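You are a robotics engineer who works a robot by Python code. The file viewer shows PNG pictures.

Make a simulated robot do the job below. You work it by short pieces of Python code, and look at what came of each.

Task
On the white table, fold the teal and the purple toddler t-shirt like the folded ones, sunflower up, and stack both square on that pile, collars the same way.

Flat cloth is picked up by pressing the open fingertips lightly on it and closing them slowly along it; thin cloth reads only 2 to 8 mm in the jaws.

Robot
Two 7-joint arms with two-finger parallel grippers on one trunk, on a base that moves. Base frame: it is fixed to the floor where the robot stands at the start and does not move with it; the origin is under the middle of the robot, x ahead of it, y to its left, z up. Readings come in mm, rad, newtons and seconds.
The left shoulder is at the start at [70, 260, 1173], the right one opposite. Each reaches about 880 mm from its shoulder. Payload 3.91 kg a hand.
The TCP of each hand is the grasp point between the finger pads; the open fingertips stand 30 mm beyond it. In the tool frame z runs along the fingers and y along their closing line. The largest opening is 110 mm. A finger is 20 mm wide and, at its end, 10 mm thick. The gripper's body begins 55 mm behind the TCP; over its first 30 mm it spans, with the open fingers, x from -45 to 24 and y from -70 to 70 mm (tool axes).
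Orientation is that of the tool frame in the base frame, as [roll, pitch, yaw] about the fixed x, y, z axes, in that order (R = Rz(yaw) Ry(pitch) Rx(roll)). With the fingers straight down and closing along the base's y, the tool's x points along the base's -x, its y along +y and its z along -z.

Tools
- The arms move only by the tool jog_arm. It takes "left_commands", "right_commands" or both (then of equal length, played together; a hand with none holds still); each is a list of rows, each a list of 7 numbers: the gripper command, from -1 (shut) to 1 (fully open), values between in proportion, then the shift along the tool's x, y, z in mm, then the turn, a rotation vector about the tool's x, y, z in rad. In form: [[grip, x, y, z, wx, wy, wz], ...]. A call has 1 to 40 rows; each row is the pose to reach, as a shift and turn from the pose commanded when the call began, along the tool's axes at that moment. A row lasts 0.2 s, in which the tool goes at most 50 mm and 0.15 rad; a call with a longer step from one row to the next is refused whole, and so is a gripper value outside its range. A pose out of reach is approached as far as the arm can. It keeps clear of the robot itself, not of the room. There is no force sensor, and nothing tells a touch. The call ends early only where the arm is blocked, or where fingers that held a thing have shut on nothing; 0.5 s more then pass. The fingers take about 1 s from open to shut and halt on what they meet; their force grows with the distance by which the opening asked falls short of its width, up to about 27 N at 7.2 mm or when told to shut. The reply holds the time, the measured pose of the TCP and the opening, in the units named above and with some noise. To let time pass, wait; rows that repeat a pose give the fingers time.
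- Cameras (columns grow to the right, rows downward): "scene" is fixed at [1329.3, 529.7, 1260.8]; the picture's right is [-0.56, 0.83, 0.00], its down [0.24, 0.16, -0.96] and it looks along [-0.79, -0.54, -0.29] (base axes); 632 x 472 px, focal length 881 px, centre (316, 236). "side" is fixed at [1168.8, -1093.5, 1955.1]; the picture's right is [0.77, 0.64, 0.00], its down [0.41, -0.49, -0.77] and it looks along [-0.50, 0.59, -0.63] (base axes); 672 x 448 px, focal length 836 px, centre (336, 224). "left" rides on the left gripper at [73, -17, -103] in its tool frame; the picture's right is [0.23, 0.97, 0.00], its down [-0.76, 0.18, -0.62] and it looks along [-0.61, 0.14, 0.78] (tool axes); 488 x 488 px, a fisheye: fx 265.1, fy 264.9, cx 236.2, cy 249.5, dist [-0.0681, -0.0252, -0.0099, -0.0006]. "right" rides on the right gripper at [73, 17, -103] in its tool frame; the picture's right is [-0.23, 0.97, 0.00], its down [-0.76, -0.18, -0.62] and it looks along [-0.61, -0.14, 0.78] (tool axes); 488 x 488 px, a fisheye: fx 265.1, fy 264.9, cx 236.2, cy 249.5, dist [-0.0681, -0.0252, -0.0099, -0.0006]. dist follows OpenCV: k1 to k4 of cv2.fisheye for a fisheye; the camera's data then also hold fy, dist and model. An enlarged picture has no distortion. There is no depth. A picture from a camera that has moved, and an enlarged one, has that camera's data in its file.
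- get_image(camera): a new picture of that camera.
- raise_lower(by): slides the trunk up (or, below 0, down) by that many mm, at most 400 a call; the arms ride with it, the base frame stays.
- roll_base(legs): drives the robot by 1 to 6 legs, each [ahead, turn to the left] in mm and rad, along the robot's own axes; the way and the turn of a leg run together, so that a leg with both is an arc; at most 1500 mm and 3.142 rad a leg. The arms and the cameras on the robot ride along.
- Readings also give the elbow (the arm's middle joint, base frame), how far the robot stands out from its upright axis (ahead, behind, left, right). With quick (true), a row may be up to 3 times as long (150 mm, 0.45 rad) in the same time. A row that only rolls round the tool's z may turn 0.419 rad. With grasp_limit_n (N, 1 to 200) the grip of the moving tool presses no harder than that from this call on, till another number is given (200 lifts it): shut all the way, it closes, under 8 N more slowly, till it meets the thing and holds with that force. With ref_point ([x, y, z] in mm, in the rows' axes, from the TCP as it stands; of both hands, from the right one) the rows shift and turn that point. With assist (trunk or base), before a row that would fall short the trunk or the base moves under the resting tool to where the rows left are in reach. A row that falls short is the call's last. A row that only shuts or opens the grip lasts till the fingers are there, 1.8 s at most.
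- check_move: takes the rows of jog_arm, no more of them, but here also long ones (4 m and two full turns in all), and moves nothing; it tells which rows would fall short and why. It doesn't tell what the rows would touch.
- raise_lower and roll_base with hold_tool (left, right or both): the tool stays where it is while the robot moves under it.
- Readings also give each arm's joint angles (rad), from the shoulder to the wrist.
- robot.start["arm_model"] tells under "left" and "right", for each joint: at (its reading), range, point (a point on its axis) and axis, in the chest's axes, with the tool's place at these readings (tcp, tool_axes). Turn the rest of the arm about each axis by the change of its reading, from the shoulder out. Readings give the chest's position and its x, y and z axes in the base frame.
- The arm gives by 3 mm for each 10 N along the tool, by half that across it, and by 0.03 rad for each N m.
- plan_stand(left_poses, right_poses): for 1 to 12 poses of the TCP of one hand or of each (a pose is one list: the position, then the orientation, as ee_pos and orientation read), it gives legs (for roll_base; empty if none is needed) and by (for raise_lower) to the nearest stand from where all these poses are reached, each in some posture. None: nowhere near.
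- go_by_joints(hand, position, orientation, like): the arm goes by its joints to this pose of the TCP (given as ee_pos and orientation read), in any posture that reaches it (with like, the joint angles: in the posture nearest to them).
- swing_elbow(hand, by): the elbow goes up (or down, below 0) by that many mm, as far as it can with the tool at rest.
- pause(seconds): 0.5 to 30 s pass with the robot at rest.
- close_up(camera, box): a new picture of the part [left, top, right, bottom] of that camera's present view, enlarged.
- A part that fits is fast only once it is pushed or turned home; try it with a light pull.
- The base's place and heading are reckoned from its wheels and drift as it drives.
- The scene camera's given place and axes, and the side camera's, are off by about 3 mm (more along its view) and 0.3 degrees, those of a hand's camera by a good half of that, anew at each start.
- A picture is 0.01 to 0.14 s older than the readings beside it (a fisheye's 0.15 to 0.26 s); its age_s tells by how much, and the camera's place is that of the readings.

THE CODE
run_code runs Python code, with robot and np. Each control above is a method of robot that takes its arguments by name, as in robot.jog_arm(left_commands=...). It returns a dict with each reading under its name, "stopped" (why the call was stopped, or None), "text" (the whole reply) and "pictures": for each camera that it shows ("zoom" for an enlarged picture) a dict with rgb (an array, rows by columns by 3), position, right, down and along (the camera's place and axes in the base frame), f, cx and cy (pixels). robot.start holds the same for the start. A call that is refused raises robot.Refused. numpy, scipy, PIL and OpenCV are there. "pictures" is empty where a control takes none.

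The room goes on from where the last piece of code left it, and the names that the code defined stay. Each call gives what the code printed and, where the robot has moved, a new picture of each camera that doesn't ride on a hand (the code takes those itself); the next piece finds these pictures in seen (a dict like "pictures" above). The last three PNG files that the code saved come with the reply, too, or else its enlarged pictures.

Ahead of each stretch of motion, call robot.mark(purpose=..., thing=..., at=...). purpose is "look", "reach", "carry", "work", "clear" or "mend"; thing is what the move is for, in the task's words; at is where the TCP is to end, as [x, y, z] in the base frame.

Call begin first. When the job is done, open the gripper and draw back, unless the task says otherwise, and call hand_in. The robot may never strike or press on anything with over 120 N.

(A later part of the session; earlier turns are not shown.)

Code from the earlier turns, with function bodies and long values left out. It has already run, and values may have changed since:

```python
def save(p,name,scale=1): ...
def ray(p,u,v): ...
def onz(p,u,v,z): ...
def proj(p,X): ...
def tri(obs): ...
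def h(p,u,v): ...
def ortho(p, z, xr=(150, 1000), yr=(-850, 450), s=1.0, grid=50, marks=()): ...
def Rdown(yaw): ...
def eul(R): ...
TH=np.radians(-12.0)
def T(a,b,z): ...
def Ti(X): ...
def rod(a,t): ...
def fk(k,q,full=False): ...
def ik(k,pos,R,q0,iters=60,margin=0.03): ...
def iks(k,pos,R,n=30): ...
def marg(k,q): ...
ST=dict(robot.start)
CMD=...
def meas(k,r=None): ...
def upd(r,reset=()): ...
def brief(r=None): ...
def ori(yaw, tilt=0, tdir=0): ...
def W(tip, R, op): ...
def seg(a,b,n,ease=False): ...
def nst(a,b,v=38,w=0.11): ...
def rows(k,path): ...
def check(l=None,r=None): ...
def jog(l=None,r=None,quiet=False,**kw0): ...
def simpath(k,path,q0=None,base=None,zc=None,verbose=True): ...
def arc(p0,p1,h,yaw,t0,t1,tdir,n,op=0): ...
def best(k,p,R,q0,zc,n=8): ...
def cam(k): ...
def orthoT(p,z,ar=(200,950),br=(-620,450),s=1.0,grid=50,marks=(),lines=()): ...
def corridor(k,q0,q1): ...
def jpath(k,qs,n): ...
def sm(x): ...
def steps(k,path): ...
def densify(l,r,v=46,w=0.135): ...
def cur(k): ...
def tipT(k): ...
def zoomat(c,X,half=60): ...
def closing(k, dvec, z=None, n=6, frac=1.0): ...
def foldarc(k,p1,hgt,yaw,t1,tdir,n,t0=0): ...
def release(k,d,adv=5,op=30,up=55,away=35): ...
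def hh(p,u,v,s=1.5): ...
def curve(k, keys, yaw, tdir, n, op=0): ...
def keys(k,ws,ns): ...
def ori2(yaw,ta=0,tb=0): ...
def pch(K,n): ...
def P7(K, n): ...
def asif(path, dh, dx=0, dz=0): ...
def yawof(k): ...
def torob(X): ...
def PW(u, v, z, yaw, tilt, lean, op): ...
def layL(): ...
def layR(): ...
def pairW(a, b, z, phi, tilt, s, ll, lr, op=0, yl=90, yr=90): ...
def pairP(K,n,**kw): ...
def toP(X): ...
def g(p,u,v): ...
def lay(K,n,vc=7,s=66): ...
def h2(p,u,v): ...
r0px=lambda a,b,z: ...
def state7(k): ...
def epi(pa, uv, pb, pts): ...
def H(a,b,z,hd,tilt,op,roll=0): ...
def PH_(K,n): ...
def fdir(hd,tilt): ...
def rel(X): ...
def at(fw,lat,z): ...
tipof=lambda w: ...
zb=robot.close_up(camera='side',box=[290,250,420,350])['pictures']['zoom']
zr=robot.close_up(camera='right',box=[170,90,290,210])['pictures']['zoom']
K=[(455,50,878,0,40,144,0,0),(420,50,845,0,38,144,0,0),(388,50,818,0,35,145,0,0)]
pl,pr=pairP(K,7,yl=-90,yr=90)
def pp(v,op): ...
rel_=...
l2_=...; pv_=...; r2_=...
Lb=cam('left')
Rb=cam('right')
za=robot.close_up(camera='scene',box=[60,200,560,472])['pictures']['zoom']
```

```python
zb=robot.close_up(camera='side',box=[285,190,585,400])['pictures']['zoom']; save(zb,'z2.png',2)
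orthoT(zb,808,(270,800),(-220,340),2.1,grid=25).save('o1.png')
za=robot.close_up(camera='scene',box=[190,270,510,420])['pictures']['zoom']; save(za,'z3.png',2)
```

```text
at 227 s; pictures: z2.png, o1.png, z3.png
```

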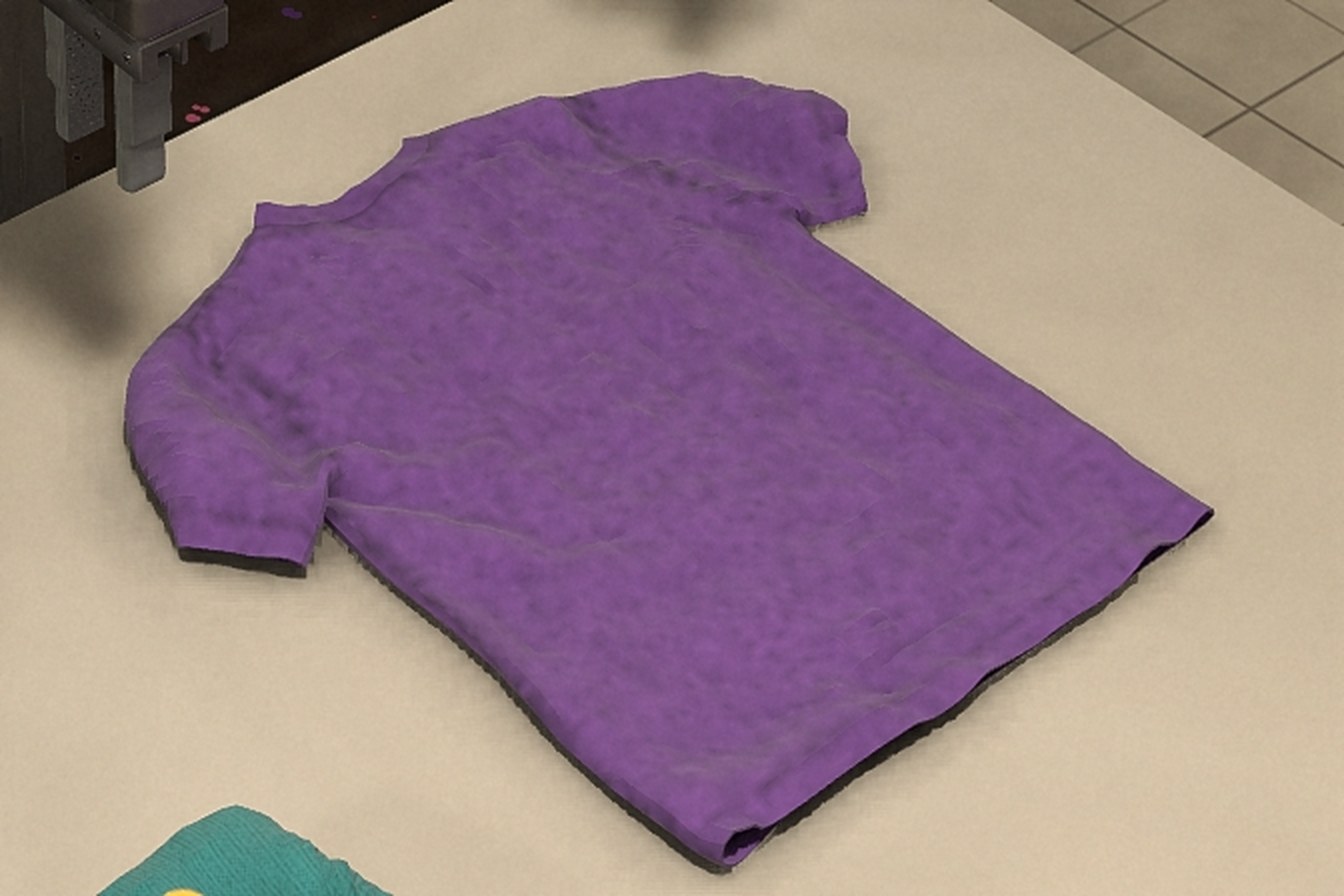

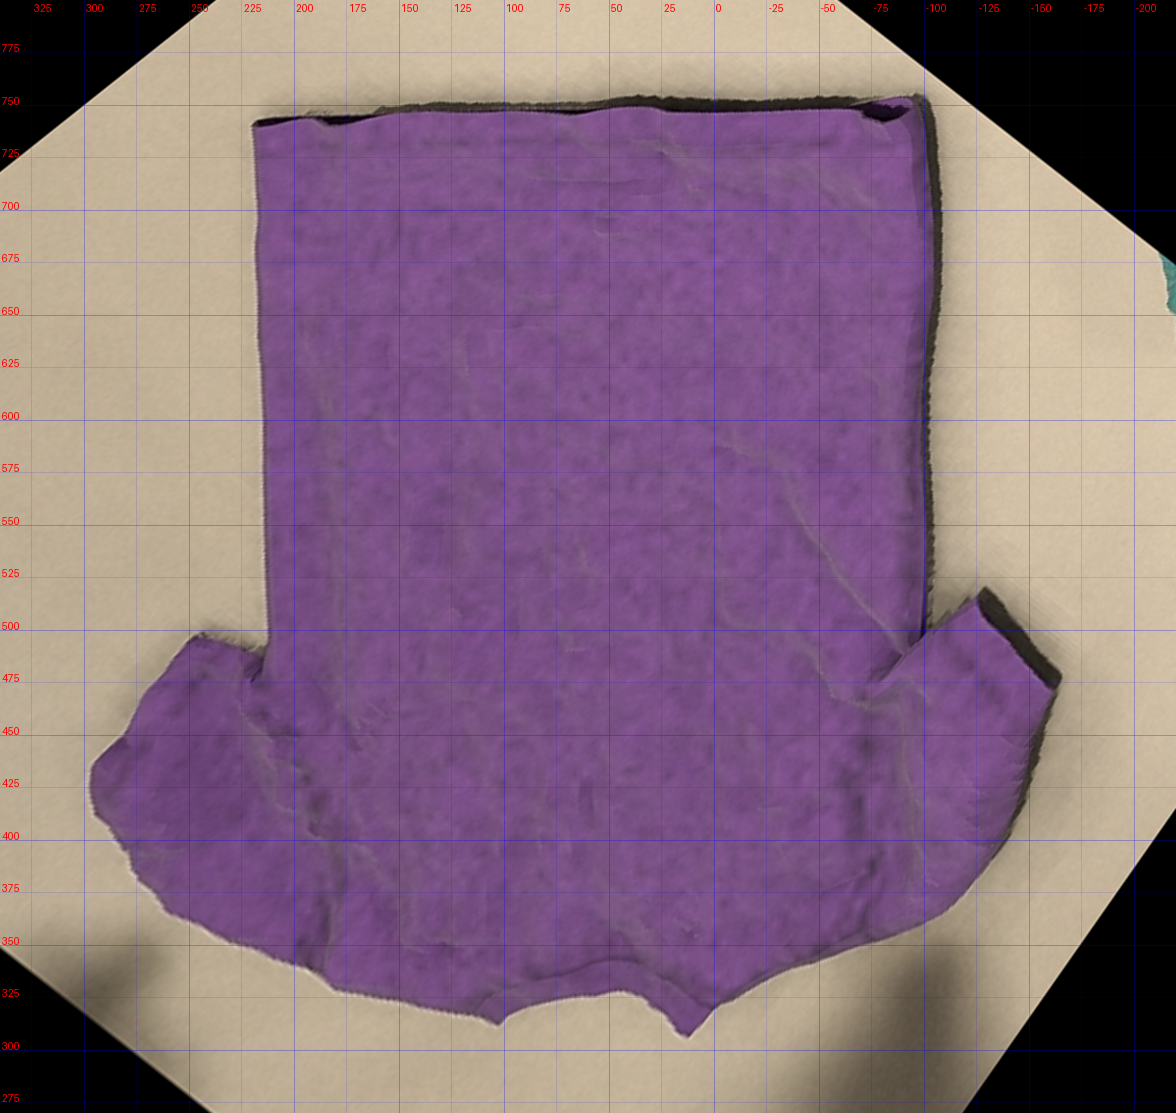

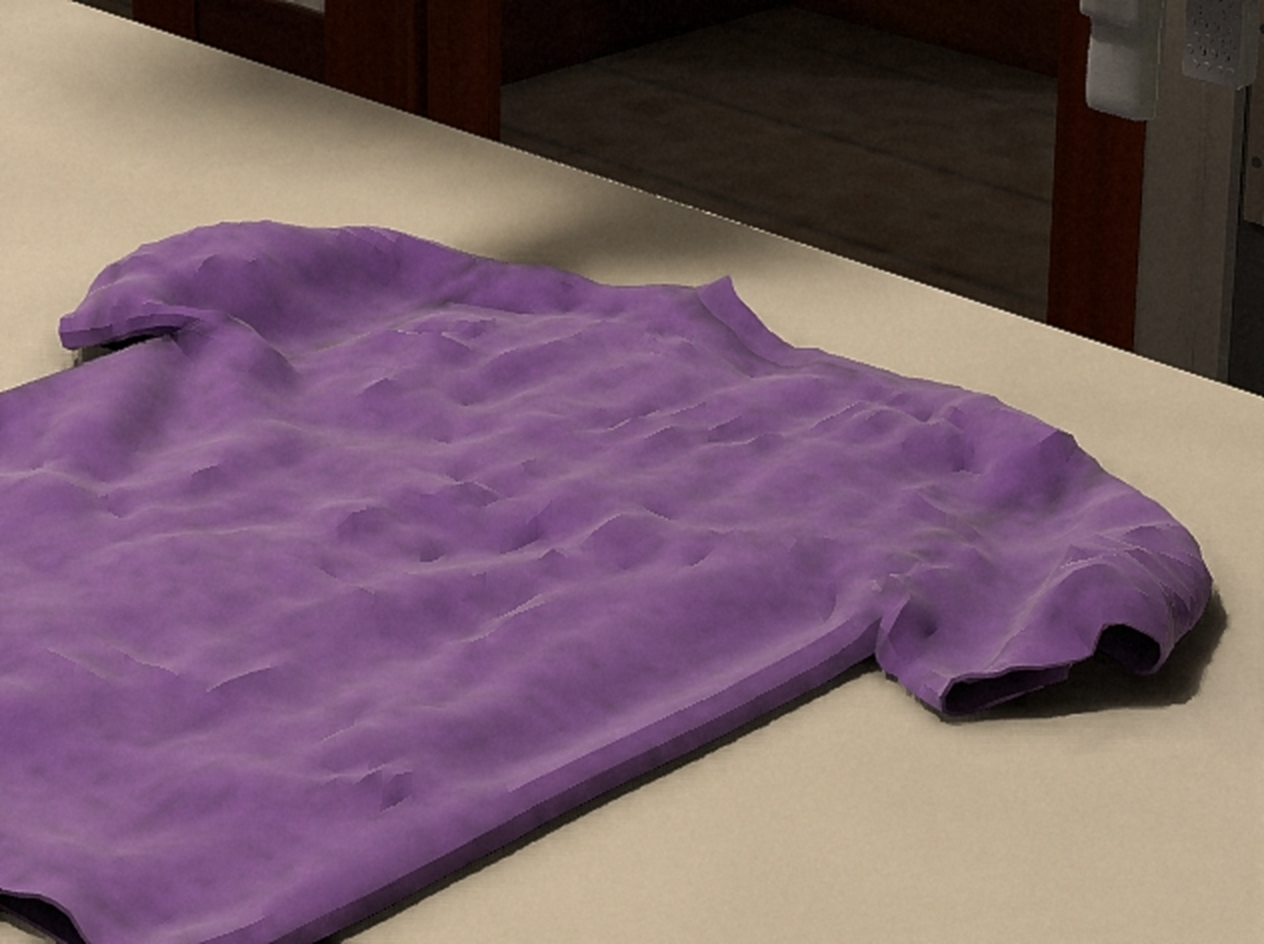

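```python
def flapK(a,b0,b1,hgt,t1,op0,z1):
    sg=np.sign(b0-b1)
    return [(a,b0+sg*18,802,180,0,0,op0),(a,b0,802,180,0,0,0),(a,b0+(b1-b0)*0.2,802+hgt*0.75,180,0,sg*t1*0.15,0),(a,(b0+b1)/2,808+hgt,180,0,sg*t1*0.5,0),(a,b0+(b1-b0)*0.8,z1+hgt*0.65,180,0,sg*t1*0.85,0),(a,b1,z1,180,0,sg*t1,0),(a,b1-sg*40,z1+4,180,0,0,24)]
def ev(k,K,b,zc):
    p=[W(v[:3],ori2(v[3],v[4],v[5]),0) for v in K]
    o=simpath(k,p[:1]*4+p,[1.5,0.2,-2.1,1.8,-1.1,-0.2,0.3],b,zc,False)[4:]
    return [(round(x[1]) if x[1]>2 else round(float(x[3]),2)) for x in o]
for ax in (110,140):
  for zc in (1280,1330):
    for hd in (-6,-11,-16):
        b=[*T(ax,29,0)[:2],TH+np.radians(hd)]
        print('R',ax,zc,hd,ev('left',flapK(730,-63,-4,26,30,37,815),b,zc),ev('right',flapK(435,-125,63,75,12,44,818),b,zc))
    for hd in (10,15,20):
        b=[*T(ax,29,0)[:2],TH+np.radians(hd)]
        print('L',ax,zc,hd,ev('right',flapK(728,180,110,28,30,37,815),b,zc),ev('left',flapK(428,252,34,85,12,44,824),b,zc))
```

```text
R 110 1280 -6 [21, 13, 0.08, 0.35, 0.49, 0.52, 0.3] [0.37, 0.36, 0.26, 0.21, 0.05, 10, 0.04]
R 110 1280 -11 [3, 0.09, 0.28, 0.52, 0.67, 0.69, 0.38] [0.38, 0.36, 0.26, 0.18, 3, 22, 6]
R 110 1280 -16 [0.22, 0.3, 0.42, 0.55, 0.71, 0.74, 0.36] [0.38, 0.36, 0.26, 0.11, 15, 34, 19]
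L 110 1280 10 [32, 23, 2, 0.32, 0.5, 0.53, 0.29] [0.4, 0.38, 0.26, 0.21, 0.09, 5, 0.07]
L 110 1280 15 [12, 5, 0.2, 0.5, 0.69, 0.75, 0.34] [0.41, 0.39, 0.27, 0.21, 0.03, 16, 0.03]
L 110 1280 20 [0.1, 0.21, 0.4, 0.59, 0.66, 0.68, 0.39] [0.41, 0.39, 0.27, 0.19, 7, 28, 12]
R 110 1330 -6 [31, 24, 5, 0.29, 0.49, 0.54, 0.23] [0.41, 0.4, 0.25, 0.18, 0.06, 7, 0.06]
R 110 1330 -11 [14, 13, 0.16, 0.39, 0.47, 0.5, 0.33] [0.41, 0.4, 0.26, 0.18, 0.03, 19, 2]
R 110 1330 -16 [0.03, 0.2, 0.39, 0.62, 0.68, 0.7, 0.43] [0.42, 0.39, 0.25, 0.12, 14, 30, 14]
L 110 1330 10 [42, 33, 12, 0.26, 0.48, 0.54, 0.22] [0.4, 0.42, 0.26, 0.18, 0.1, 2, 0.08]
L 110 1330 15 [38, 25, 0.1, 0.44, 0.58, 0.6, 0.41] [0.41, 0.43, 0.26, 0.18, 0.03, 13, 0.03]
L 110 1330 20 [15, 3, 0.33, 0.59, 0.74, 0.76, 0.39] [0.41, 0.43, 0.27, 0.17, 5, 24, 8]
R 140 1280 -6 [20, 3, 0.17, 0.41, 0.54, 0.56, 0.37] [0.33, 0.33, 0.25, 0.21, 0.03, 13, 0.03]
R 140 1280 -11 [0.12, 0.2, 0.35, 0.54, 0.7, 0.73, 0.35] [0.36, 0.34, 0.25, 0.15, 7, 24, 9]
R 140 1280 -16 [0.31, 0.37, 0.43, 0.57, 0.69, 0.7, 0.37] [0.36, 0.34, 0.25, 0.09, 18, 36, 20]
L 140 1280 10 [24, 14, 0.09, 0.33, 0.41, 0.43, 0.29] [0.32, 0.33, 0.21, 0.21, 0.06, 8, 0.04]
L 140 1280 15 [0.03, 0.1, 0.27, 0.46, 0.52, 0.54, 0.41] [0.39, 0.37, 0.25, 0.21, 0.03, 19, 3]
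L 140 1280 20 [0.21, 0.29, 0.41, 0.55, 0.71, 0.73, 0.35] [0.39, 0.37, 0.26, 0.17, 9, 29, 14]
R 140 1330 -6 [21, 12, 0.1, 0.35, 0.45, 0.47, 0.31] [0.39, 0.37, 0.23, 0.17, 0.03, 10, 0.04]
R 140 1330 -11 [0.03, 0.1, 0.29, 0.52, 0.59, 0.61, 0.47] [0.4, 0.38, 0.23, 0.16, 5, 20, 4]
R 140 1330 -16 [0.23, 0.31, 0.46, 0.61, 0.7, 0.72, 0.41] [0.4, 0.37, 0.23, 0.11, 16, 31, 14]
L 140 1330 10 [32, 23, 0.03, 0.32, 0.43, 0.45, 0.29] [0.39, 0.41, 0.24, 0.17, 0.07, 5, 0.07]
L 140 1330 15 [12, 4, 0.22, 0.49, 0.62, 0.64, 0.44] [0.39, 0.41, 0.24, 0.17, 0.03, 15, 0.03]
L 140 1330 20 [0.11, 0.2, 0.4, 0.61, 0.66, 0.67, 0.43] [0.4, 0.41, 0.25, 0.16, 7, 25, 8]
at 227 s; pictures: none, as the robot has not moved
```

```python
import inspect
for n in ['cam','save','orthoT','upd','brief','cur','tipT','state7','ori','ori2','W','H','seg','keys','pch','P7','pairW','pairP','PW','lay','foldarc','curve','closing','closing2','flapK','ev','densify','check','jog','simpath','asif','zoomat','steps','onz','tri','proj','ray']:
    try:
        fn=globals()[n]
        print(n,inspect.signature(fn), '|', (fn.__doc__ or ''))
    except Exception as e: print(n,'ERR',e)
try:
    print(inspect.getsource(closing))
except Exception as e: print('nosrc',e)
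ps=cam('scene'); pd=cam('side')
save(ps,'scene.png',2); save(pd,'side.png',2)
brief()
```

```text
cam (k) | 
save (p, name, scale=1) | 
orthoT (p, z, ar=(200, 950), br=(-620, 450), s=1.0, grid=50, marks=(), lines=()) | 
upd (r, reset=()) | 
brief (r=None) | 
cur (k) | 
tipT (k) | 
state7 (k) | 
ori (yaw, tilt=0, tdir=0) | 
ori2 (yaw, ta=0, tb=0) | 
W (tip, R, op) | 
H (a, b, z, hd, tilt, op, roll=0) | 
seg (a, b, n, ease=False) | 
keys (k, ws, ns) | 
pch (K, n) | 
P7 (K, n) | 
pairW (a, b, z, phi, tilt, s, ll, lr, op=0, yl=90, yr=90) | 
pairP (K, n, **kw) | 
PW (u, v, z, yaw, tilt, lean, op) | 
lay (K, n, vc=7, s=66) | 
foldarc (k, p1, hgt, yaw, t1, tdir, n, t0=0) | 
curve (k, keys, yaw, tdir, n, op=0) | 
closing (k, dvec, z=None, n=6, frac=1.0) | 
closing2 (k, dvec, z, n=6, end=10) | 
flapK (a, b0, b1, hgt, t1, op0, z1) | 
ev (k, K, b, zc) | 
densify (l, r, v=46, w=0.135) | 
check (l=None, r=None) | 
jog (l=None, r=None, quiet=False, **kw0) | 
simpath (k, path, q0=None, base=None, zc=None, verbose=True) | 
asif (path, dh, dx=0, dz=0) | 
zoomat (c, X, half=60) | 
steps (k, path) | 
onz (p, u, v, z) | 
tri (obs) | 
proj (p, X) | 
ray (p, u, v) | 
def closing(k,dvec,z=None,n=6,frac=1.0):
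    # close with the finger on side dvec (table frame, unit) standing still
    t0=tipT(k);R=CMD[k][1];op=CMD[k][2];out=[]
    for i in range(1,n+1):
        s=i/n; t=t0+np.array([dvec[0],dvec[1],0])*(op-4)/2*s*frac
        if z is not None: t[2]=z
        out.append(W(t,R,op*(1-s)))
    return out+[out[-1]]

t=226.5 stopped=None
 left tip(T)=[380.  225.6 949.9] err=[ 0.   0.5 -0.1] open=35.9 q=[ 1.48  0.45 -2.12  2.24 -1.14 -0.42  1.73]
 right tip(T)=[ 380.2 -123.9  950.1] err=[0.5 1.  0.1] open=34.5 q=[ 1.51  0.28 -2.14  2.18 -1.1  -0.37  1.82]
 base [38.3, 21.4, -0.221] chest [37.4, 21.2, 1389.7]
at 227 s; pictures: scene.png, side.png
```

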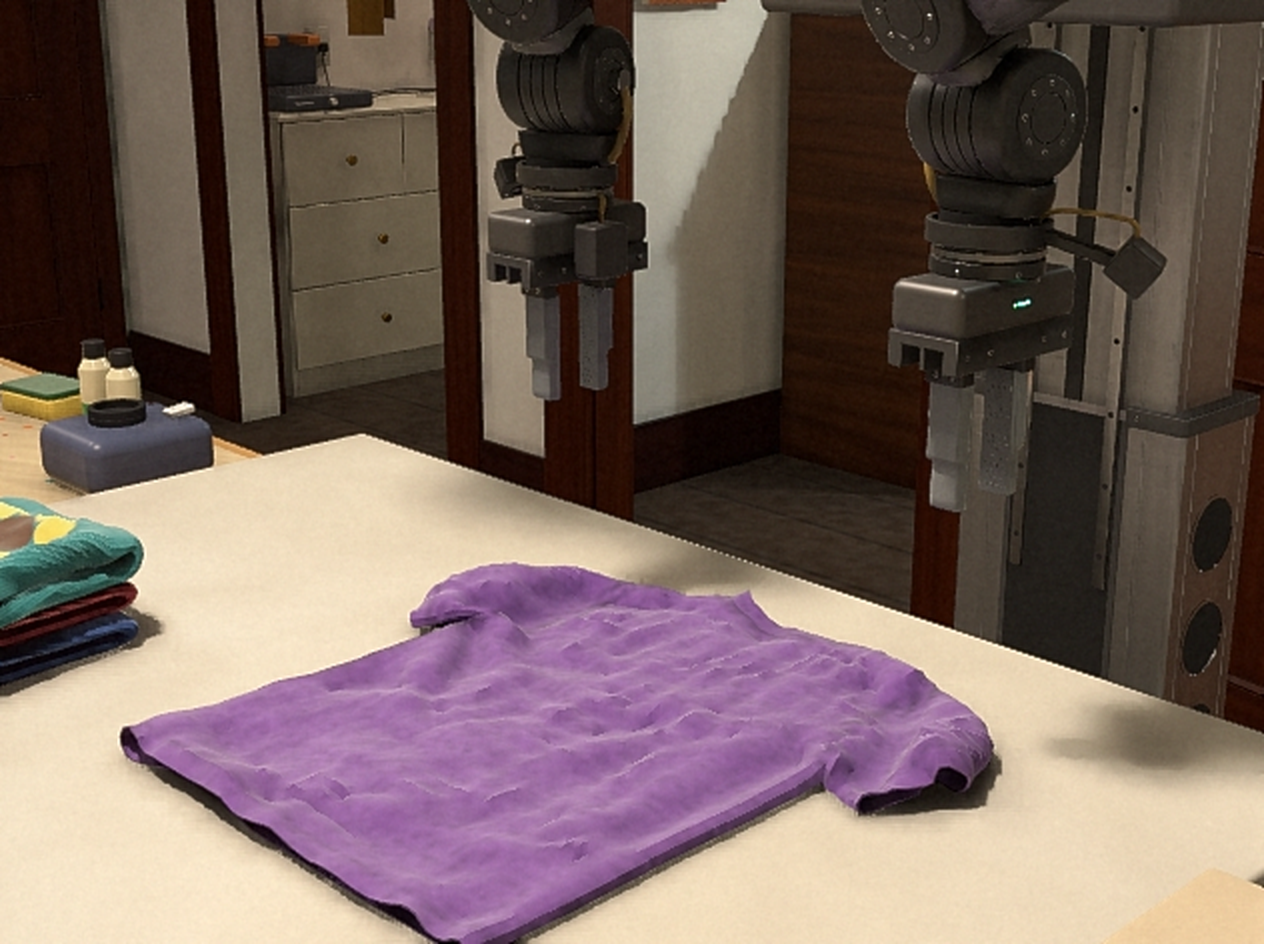

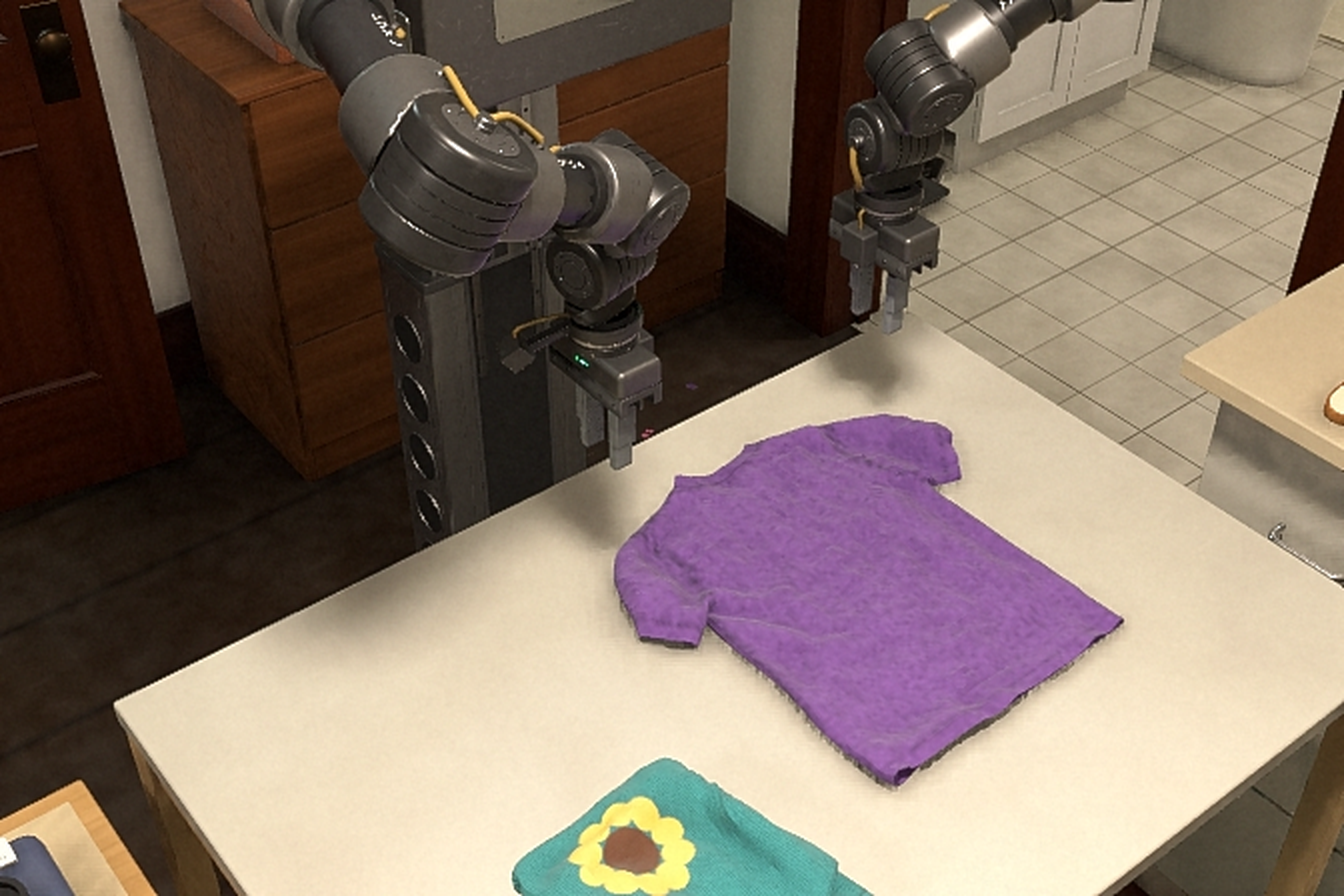

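```python
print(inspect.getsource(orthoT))
z=robot.close_up(camera='side',box=[280,180,600,410])['pictures']['zoom']
im=orthoT(z,808,(280,800),(-220,340),1.6,50)
print(type(im))
try: im.save('o1.png')
except Exception as e:
    from PIL import Image; Image.fromarray(im).save('o1.png')
z2=robot.close_up(camera='scene',box=[180,250,340,360])['pictures']['zoom']; save(z2,'z2.png')
z3=robot.close_up(camera='scene',box=[380,310,520,430])['pictures']['zoom']; save(z3,'z3.png')
```

```text
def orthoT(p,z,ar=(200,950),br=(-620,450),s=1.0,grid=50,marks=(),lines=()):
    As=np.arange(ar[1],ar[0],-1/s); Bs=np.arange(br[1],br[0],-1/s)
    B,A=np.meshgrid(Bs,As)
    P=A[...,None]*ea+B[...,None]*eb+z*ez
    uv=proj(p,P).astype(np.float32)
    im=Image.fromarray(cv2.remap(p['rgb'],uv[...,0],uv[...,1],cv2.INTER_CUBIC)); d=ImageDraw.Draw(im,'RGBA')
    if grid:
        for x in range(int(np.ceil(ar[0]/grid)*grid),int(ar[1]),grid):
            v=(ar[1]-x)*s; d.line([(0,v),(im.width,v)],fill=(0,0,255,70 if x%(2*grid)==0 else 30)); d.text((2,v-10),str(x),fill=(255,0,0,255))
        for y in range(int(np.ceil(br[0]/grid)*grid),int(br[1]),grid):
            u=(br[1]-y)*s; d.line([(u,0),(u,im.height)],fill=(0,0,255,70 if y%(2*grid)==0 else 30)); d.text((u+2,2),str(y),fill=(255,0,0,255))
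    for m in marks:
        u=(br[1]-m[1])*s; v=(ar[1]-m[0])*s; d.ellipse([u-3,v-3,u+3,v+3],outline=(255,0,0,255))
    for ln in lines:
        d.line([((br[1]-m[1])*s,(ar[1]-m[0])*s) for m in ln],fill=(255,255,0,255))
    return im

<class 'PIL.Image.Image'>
at 227 s; pictures: o1.png, z2.png, z3.png
```

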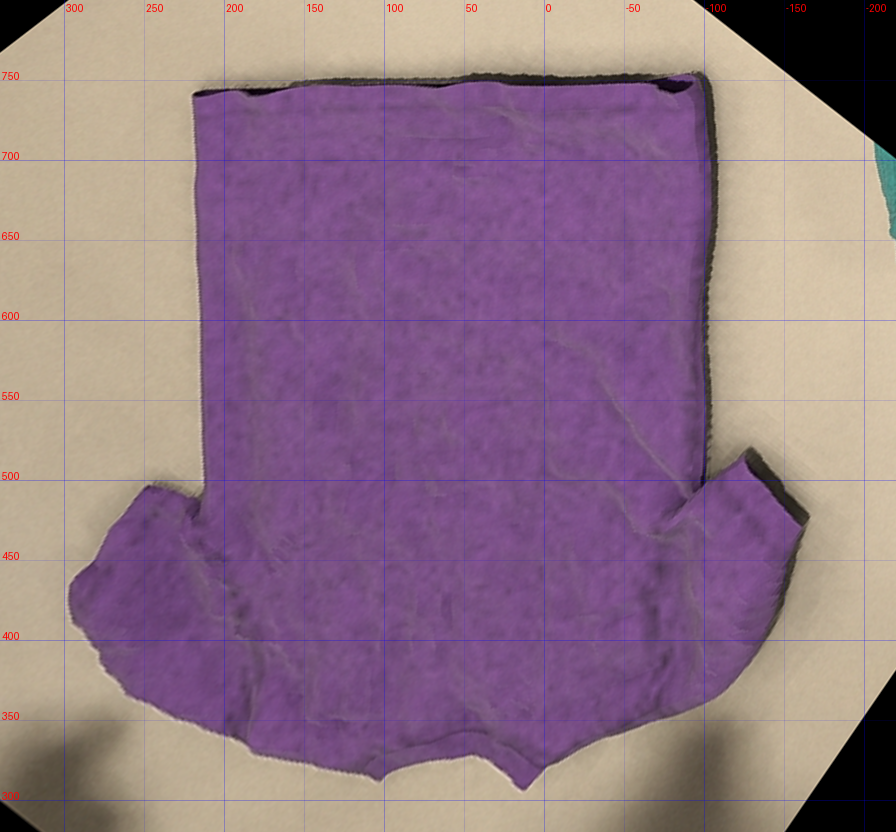

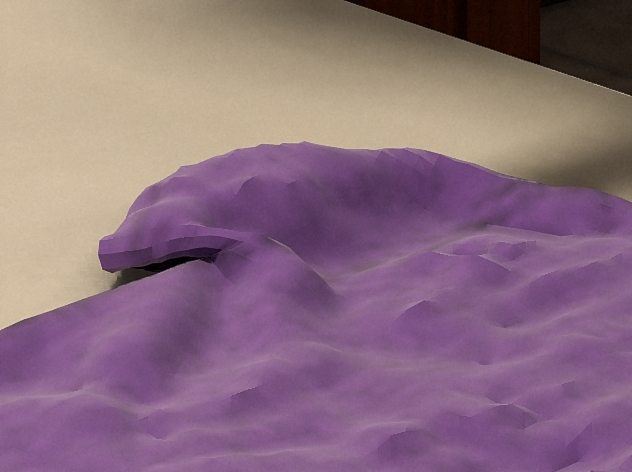

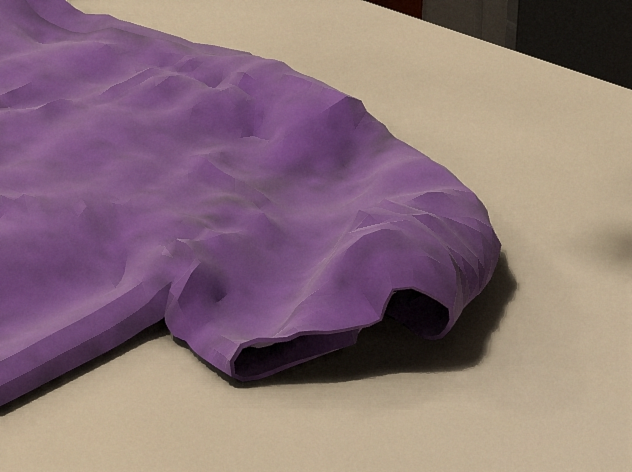

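```python
KL=flapK(730,-63,-4,38,30,37,812); KR=flapK(435,-125,63,75,0,43,818)
for ta in (130,145):
  for tb in (15,30):
    for hd in (-8,-11,-14):
      b=list(T(ta,tb,0)[:2])+[TH+np.radians(hd)]
      for zc in (1280,1305):
        print(ta,tb,hd,zc,ev('left',KL,b,zc),ev('right',KR,b,zc))
```

```text
130 15 -8 1280 [0.03, 0.1, 0.27, 0.5, 0.56, 0.58, 0.42] [0.36, 0.34, 0.27, 0.25, 0.11, 0.03, 6]
130 15 -8 1305 [5, 0.06, 0.24, 0.48, 0.54, 0.56, 0.4] [0.37, 0.35, 0.26, 0.24, 0.12, 0.04, 4]
130 15 -11 1280 [0.15, 0.23, 0.39, 0.52, 0.69, 0.73, 0.36] [0.36, 0.34, 0.27, 0.22, 0.07, 0.03, 14]
130 15 -11 1305 [0.09, 0.18, 0.36, 0.56, 0.7, 0.71, 0.39] [0.38, 0.36, 0.27, 0.22, 0.08, 0.03, 11]
130 15 -14 1280 [0.27, 0.33, 0.41, 0.54, 0.7, 0.71, 0.37] [0.36, 0.34, 0.27, 0.18, 0.04, 3, 21]
130 15 -14 1305 [0.23, 0.3, 0.43, 0.56, 0.71, 0.72, 0.39] [0.38, 0.36, 0.26, 0.19, 0.04, 0.03, 18]
130 30 -8 1280 [7, 0.04, 0.21, 0.44, 0.51, 0.52, 0.37] [0.36, 0.34, 0.27, 0.26, 0.15, 0.06, 0.03]
130 30 -8 1305 [11, 3, 0.19, 0.44, 0.54, 0.56, 0.39] [0.38, 0.36, 0.27, 0.25, 0.16, 0.07, 0.03]
130 30 -11 1280 [0.07, 0.16, 0.34, 0.53, 0.7, 0.72, 0.36] [0.36, 0.35, 0.28, 0.25, 0.11, 0.03, 7]
130 30 -11 1305 [0.03, 0.11, 0.3, 0.54, 0.61, 0.62, 0.44] [0.39, 0.36, 0.27, 0.24, 0.12, 0.03, 5]
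130 30 -14 1280 [0.2, 0.28, 0.4, 0.53, 0.7, 0.73, 0.36] [0.37, 0.35, 0.28, 0.22, 0.07, 0.03, 14]
130 30 -14 1305 [0.15, 0.24, 0.41, 0.55, 0.72, 0.73, 0.38] [0.39, 0.36, 0.27, 0.22, 0.08, 0.03, 12]
145 15 -8 1280 [0.07, 0.16, 0.32, 0.52, 0.68, 0.73, 0.35] [0.34, 0.33, 0.26, 0.23, 0.09, 0.03, 8]
145 15 -8 1305 [0.03, 0.11, 0.29, 0.52, 0.63, 0.64, 0.43] [0.36, 0.34, 0.25, 0.24, 0.1, 0.03, 6]
145 15 -11 1280 [0.2, 0.26, 0.4, 0.53, 0.7, 0.72, 0.36] [0.35, 0.33, 0.27, 0.2, 0.06, 0.03, 15]
145 15 -11 1305 [0.16, 0.23, 0.39, 0.55, 0.71, 0.72, 0.38] [0.36, 0.34, 0.25, 0.21, 0.07, 0.03, 12]
145 15 -14 1280 [0.3, 0.36, 0.42, 0.55, 0.69, 0.7, 0.37] [0.35, 0.33, 0.26, 0.16, 0.03, 5, 22]
145 15 -14 1305 [0.27, 0.34, 0.44, 0.57, 0.69, 0.71, 0.39] [0.37, 0.35, 0.26, 0.17, 0.03, 2, 19]
145 30 -8 1280 [2, 0.09, 0.25, 0.48, 0.56, 0.57, 0.43] [0.34, 0.33, 0.27, 0.26, 0.13, 0.04, 2]
145 30 -8 1305 [6, 0.05, 0.23, 0.46, 0.54, 0.55, 0.41] [0.37, 0.35, 0.26, 0.24, 0.14, 0.05, 0.03]
145 30 -11 1280 [0.13, 0.21, 0.37, 0.52, 0.69, 0.73, 0.35] [0.35, 0.34, 0.27, 0.23, 0.09, 0.03, 9]
145 30 -11 1305 [0.08, 0.17, 0.35, 0.55, 0.71, 0.72, 0.38] [0.37, 0.35, 0.26, 0.24, 0.1, 0.03, 6]
145 30 -14 1280 [0.24, 0.31, 0.41, 0.54, 0.7, 0.71, 0.36] [0.36, 0.34, 0.27, 0.2, 0.06, 0.03, 16]
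145 30 -14 1305 [0.21, 0.28, 0.43, 0.56, 0.71, 0.72, 0.38] [0.37, 0.35, 0.26, 0.21, 0.07, 0.03, 13]
at 227 s; pictures: none, as the robot has not moved
```

```python
robot.mark(purpose='reach',thing='purple t-shirt, right side',at=T(435,-143,832).round().tolist())
r=robot.roll_base(legs=[[108,-0.16]]); upd(r,('left','right')); brief()
r=robot.raise_lower(by=-85); upd(r,('left','right')); brief()
print(Ti(np.array(ST['robot x, y, heading'][:2]+[0])), np.degrees(ST['robot x, y, heading'][2]-TH), state7('left'),state7('right'))
```

```text
t=228.4 stopped=None
 left tip(T)=[513.9 160.6 950.4] err=[0. 0. 0.] open=35.9 q=[ 1.48  0.46 -2.11  2.24 -1.14 -0.41  1.72]
 right tip(T)=[ 460.4 -184.9  951.2] err=[0. 0. 0.] open=34.5 q=[ 1.51  0.28 -2.14  2.18 -1.11 -0.37  1.82]
 base [139.9, -9.1, -0.374] chest [140.2, -9.1, 1389.8]
t=230.1 stopped=None
 left tip(T)=[515.1 159.9 865.4] err=[0. 0. 0.] open=35.9 q=[ 1.48  0.46 -2.12  2.23 -1.14 -0.42  1.72]
 right tip(T)=[ 461.1 -185.7  866.2] err=[0. 0. 0.] open=34.5 q=[ 1.51  0.28 -2.14  2.18 -1.11 -0.37  1.82]
 base [139.7, -9.1, -0.374] chest [141.5, -10.3, 1306.6]
[138.54  20.14   0.  ] -9.428621537892788 [np.float64(515.0658258483929), np.float64(159.89943891554861), np.float64(865.4000380481738), np.float64(-98.90128990722273), np.float64(-0.0901533207739563), np.float64(0.014119712694628169), 36.0] [np.float64(461.1341783716575), np.float64(-185.6649744523254), np.float64(866.2000380481738), np.float64(81.07537086267261), np.float64(-0.09014756168021641), np.float64(0.014156435153748363), 36.0]
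at 230 s; pictures: scene, side
```

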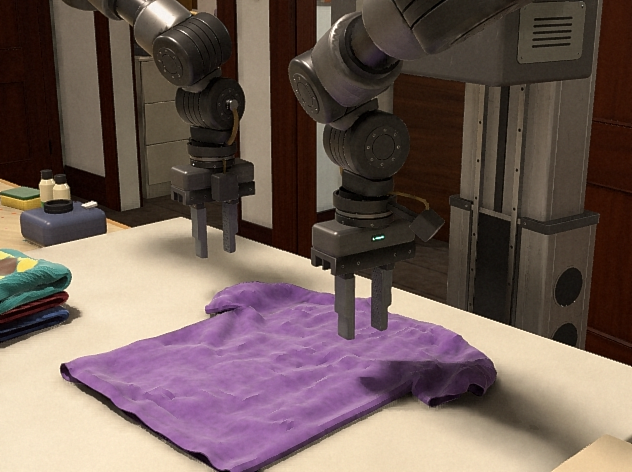

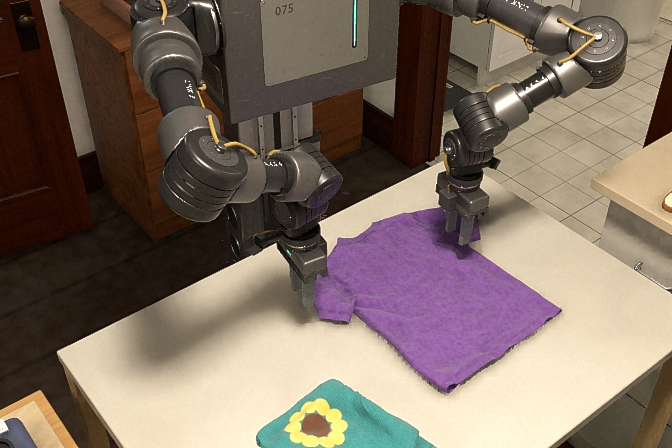

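```python
sl=state7('left'); sr=state7('right')
L=P7([sl,(640,40,872,-140,0,0,37),(722,-68,850,-176,0,0,37),(730,-80,826,-180,0,0,37)],14)
R=P7([sr,(450,-168,866,120,0,0,40),(438,-150,858,165,0,0,43),(435,-144,842,180,0,0,43)],14)
print(steps('left',L).max(0),steps('right',R).max(0))
t=check(L,R)
Lf=L+P7([(730,-80,826,180,0,0,37)]+KL[:6],18); Rf=R+P7([(435,-144,842,180,0,0,43)]+KR[:6],18)
t=check(Lf,Rf)
```

```text
[40.7   0.17] [5.67 0.2 ]
every row is in reach
every row is in reach
at 230 s; pictures: scene, side
```

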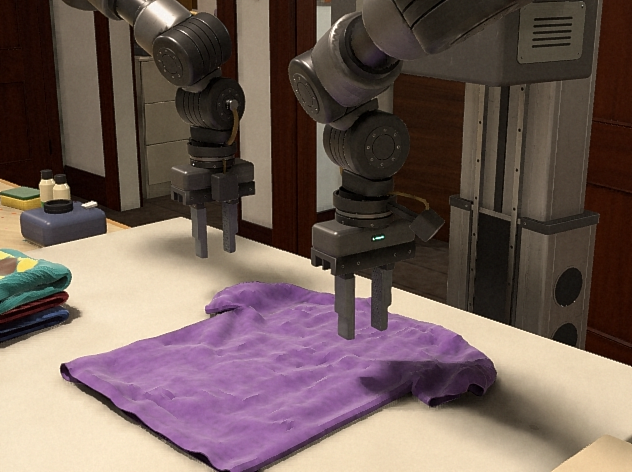

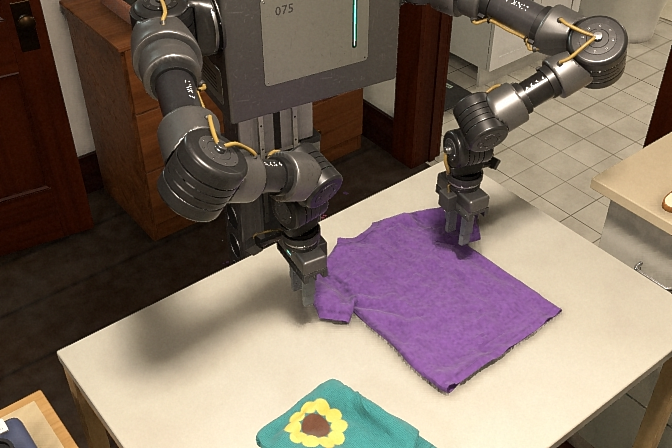

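```python
def lin(K,i):
    K=np.array(K,float); K[:,i]=np.linspace(K[0,i],K[-1,i],len(K)); return K
L=P7(lin([sl,(630,45,872,0,0,0,37),(715,-58,855,0,0,0,37),(730,-80,826,-180,0,0,37)],3),14)
R=P7(lin([sr,(450,-168,866,0,0,0,40),(438,-150,858,0,0,0,43),(435,-144,842,180,0,0,43)],3),14)
print(steps('left',L).max(0),steps('right',R).max(0))
robot.mark(purpose='reach',thing='purple t-shirt, right hem corner and sleeve',at=T(730,-80,830).round().tolist())
jog(L,R)
pl=cam('left'); pr=cam('right')
def tipsT(k):
    t=tipT(k); y=Ti(CMD[k][1][:,1]); o=ST[k+'_opening']/2; return [t+y*o,t-y*o]
from PIL import Image
a=orthoT(pl,806,(650,800),(-160,20),3,25,marks=tipsT('left')); b=orthoT(pr,812,(350,540),(-220,-40),3,25,marks=tipsT('right'))
im=Image.new('RGB',(a.width+b.width,max(a.height,b.height))); im.paste(a,(0,0)); im.paste(b,(a.width,0)); im.save('o.png')
Image.fromarray(np.hstack([pl['rgb'],pr['rgb']])).save('h.png')
```

```text
[37.52  0.1 ] [5.67 0.12]
t=233.2 stopped=None
 left tip(T)=[730.1 -81.  825. ] err=[ 0.1 -1.1 -1. ] open=35.9 q=[ 1.39 -0.31 -2.31  0.62 -0.99  0.42 -0.29]
 right tip(T)=[ 435.8 -144.   841.1] err=[ 0.8 -0.  -0.9] open=43.5 q=[ 1.46  0.12 -2.2   2.16 -1.08 -0.44  0.24]
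 base [139.7, -9.1, -0.374] chest [142.1, -11.2, 1305.6]
at 233 s; pictures: scene, side, o.png, h.png
```

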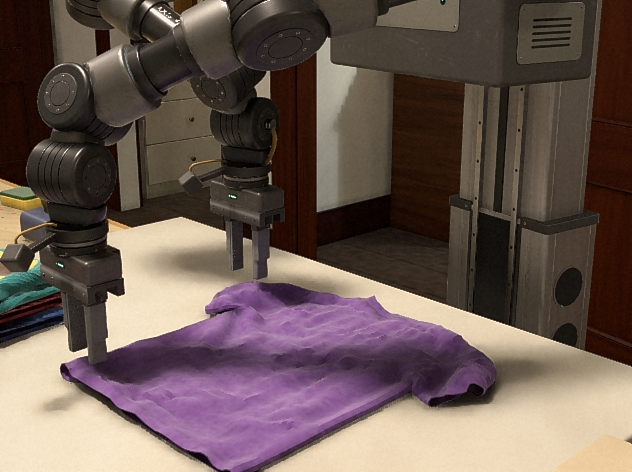

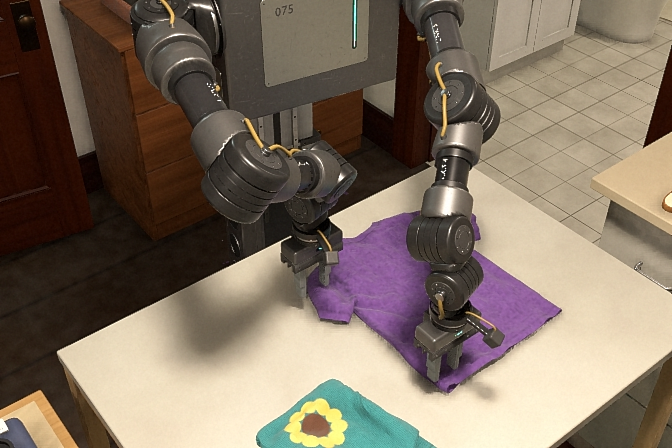

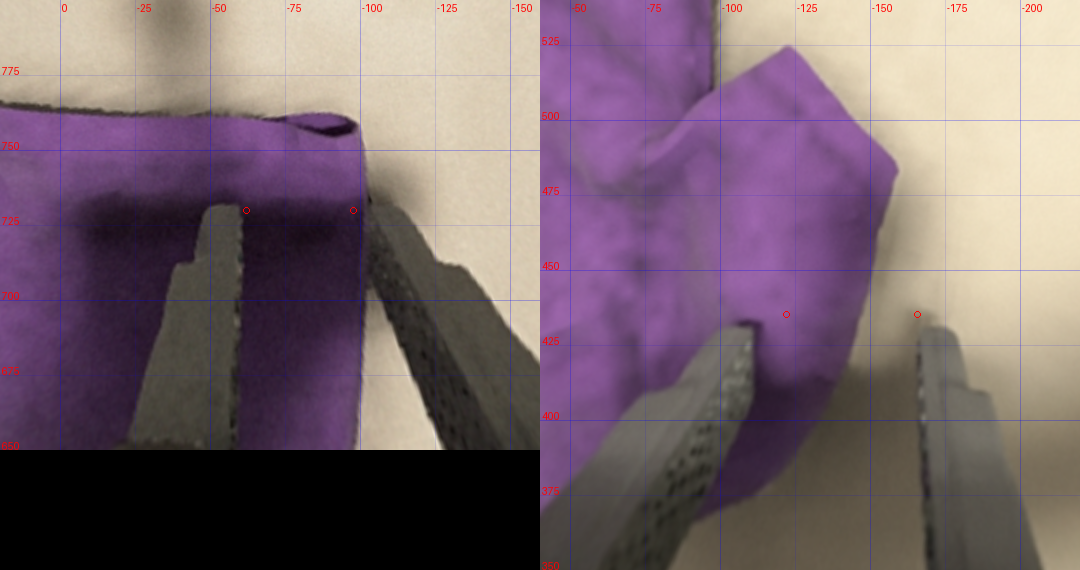

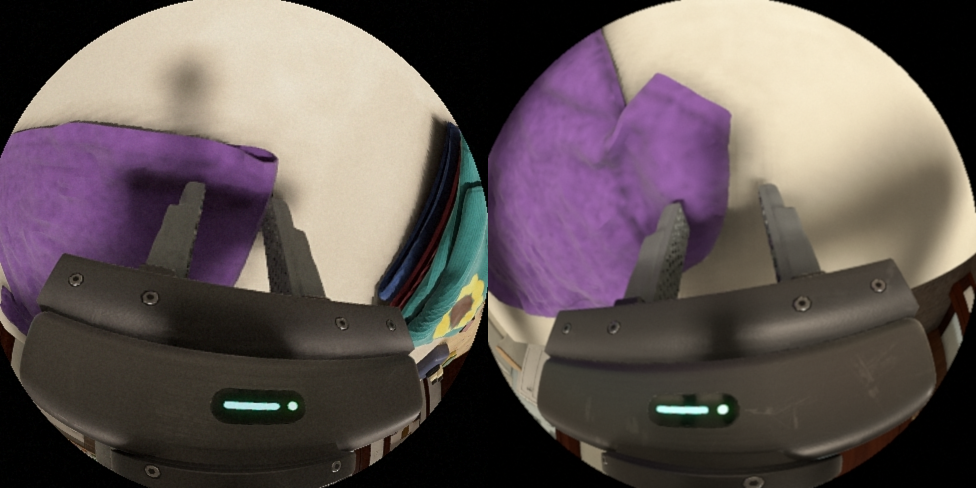

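```python
L=keys('left',[W((738,-81,812),ori(180),37),W((738,-81,799.5),ori(180),37)],[2,3])
R=keys('right',[W((445,-138,822),ori(180),43),W((445,-137,801),ori(180),43)],[2,3])
robot.mark(purpose='reach',thing='purple t-shirt, right hem corner and sleeve',at=T(738,-65,830).round().tolist())
jog(L,R)
jog(closing('left',(0,1),800),closing('right',(0,1),801.5))
pl=cam('left'); pr=cam('right'); Image.fromarray(np.hstack([pl['rgb'],pr['rgb']])).save('h.png')
```

```text
t=234.7 stopped=None
 left tip(T)=[737.8 -81.6 802. ] err=[-0.2 -0.6  2.5] open=35.9 q=[ 1.29 -0.4  -2.53  0.38 -0.9   0.62 -0.27]
 right tip(T)=[ 445.4 -137.3  803.6] err=[ 0.2 -0.4  2.6] open=43.0 q=[ 1.38  0.11 -2.23  2.03 -1.02 -0.46  0.12]
 base [139.8, -9.1, -0.374] chest [140.6, -10.4, 1304.9]
t=236.5 stopped=None
 left tip(T)=[737.8 -67.2 802.2] err=[-0.8 -2.6  2.2] open=6.0 q=[ 1.33 -0.31 -2.37  0.52 -0.95  0.46 -0.33]
 right tip(T)=[ 445.2 -119.1  803.7] err=[-0.2 -1.4  2.2] open=3.4 q=[ 1.38  0.06 -2.21  2.01 -1.04 -0.44  0.16]
 base [139.7, -9.1, -0.374] chest [140.4, -11.1, 1304.6]
at 237 s; pictures: scene, side, h.png
```

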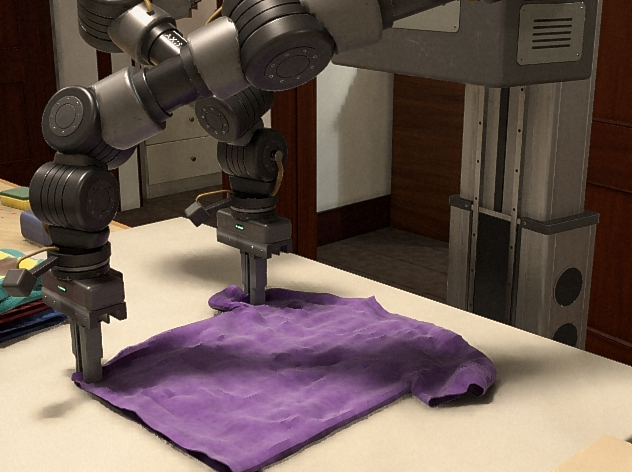

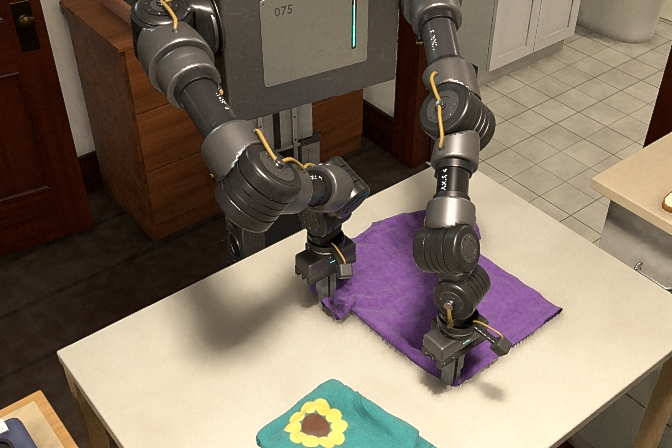

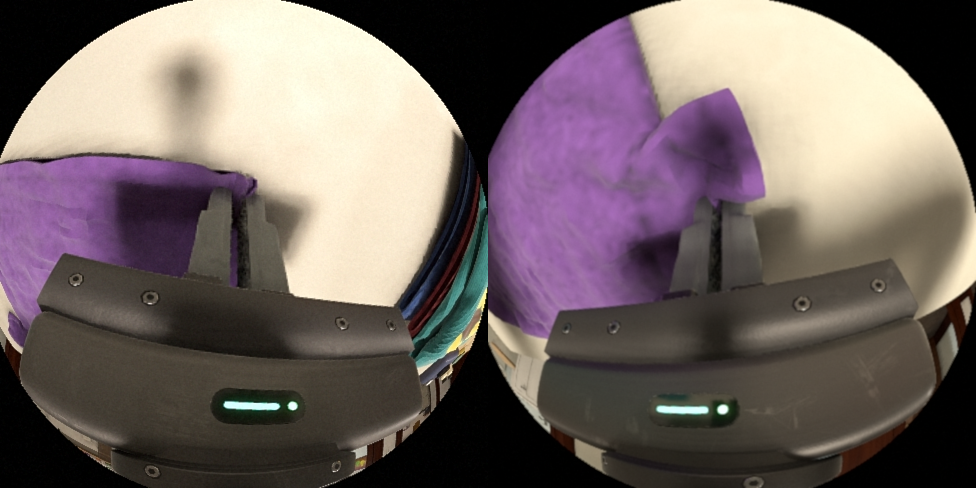

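```python
a=zoomat('side',T(450,-125,810),45); save(a,'a.png')
b=zoomat('scene',T(450,-125,815),55); save(b,'b.png')
c=robot.close_up(camera='right',box=[150,80,320,250])['pictures']['zoom']; save(c,'c.png')
```

```text
at 237 s; pictures: a.png, b.png, c.png
```

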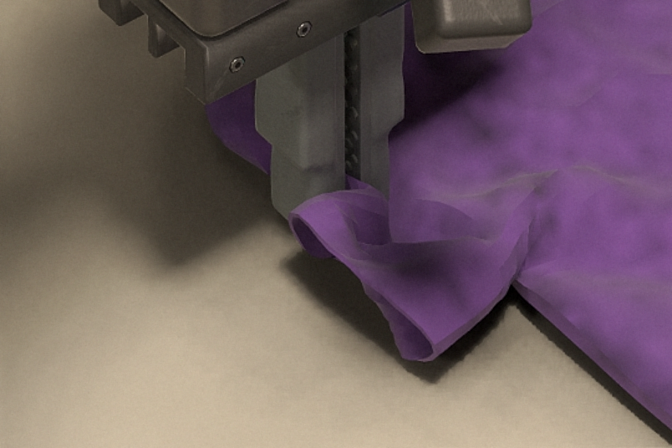

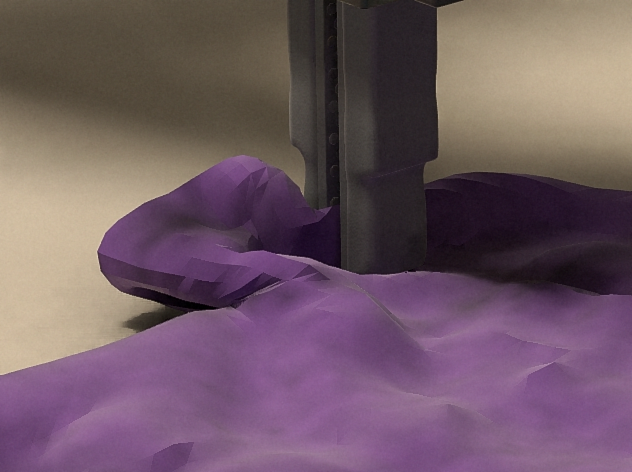

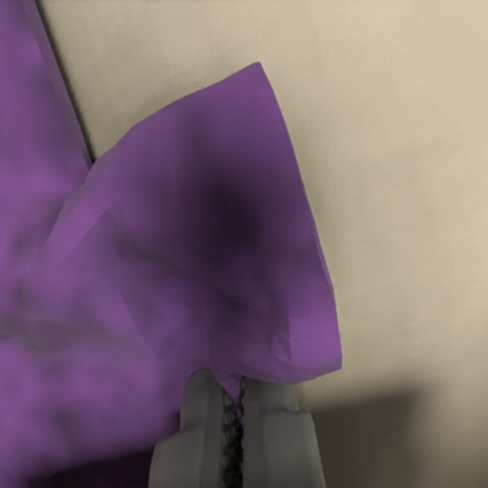

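```python
L=foldarc('left',(738,1,812),38,180,30,-90,14); R=foldarc('right',(445,54,820),72,180,0,-90,14)
print(steps('left',L).max(0),steps('right',R).max(0)); t=check(L,R)
if 'every row' in t:
    robot.mark(purpose='work',thing='purple t-shirt, fold right side in',at=T(445,54,850).round().tolist())
    jog(L,R)
    pl=cam('left'); pr=cam('right'); Image.fromarray(np.hstack([pl['rgb'],pr['rgb']])).save('h.png')
    z=robot.close_up(camera='side',box=[280,180,600,410])['pictures']['zoom']
    orthoT(z,810,(280,800),(-220,340),1.6,50,lines=[[(300,-31),(780,-31)],[(300,143),(780,143)]]).save('o1.png')
```

```text
[11.2   0.06] [18.53  0.  ]
every row is in reach
t=239.8 stopped=None
 left tip(T)=[737.9   0.9 811. ] err=[ 0.  -0.1 -1. ] open=4.0 q=[ 1.31  0.34 -2.    1.22 -0.54  0.18 -0.46]
 right tip(T)=[445.8  54.3 819.1] err=[ 0.8  0.2 -0.9] open=3.4 q=[ 1.33 -0.36 -2.08  1.67 -1.17 -0.26  0.3 ]
 base [139.7, -9.1, -0.374] chest [142.2, -10.3, 1304.7]
at 240 s; pictures: scene, side, h.png, o1.png
```

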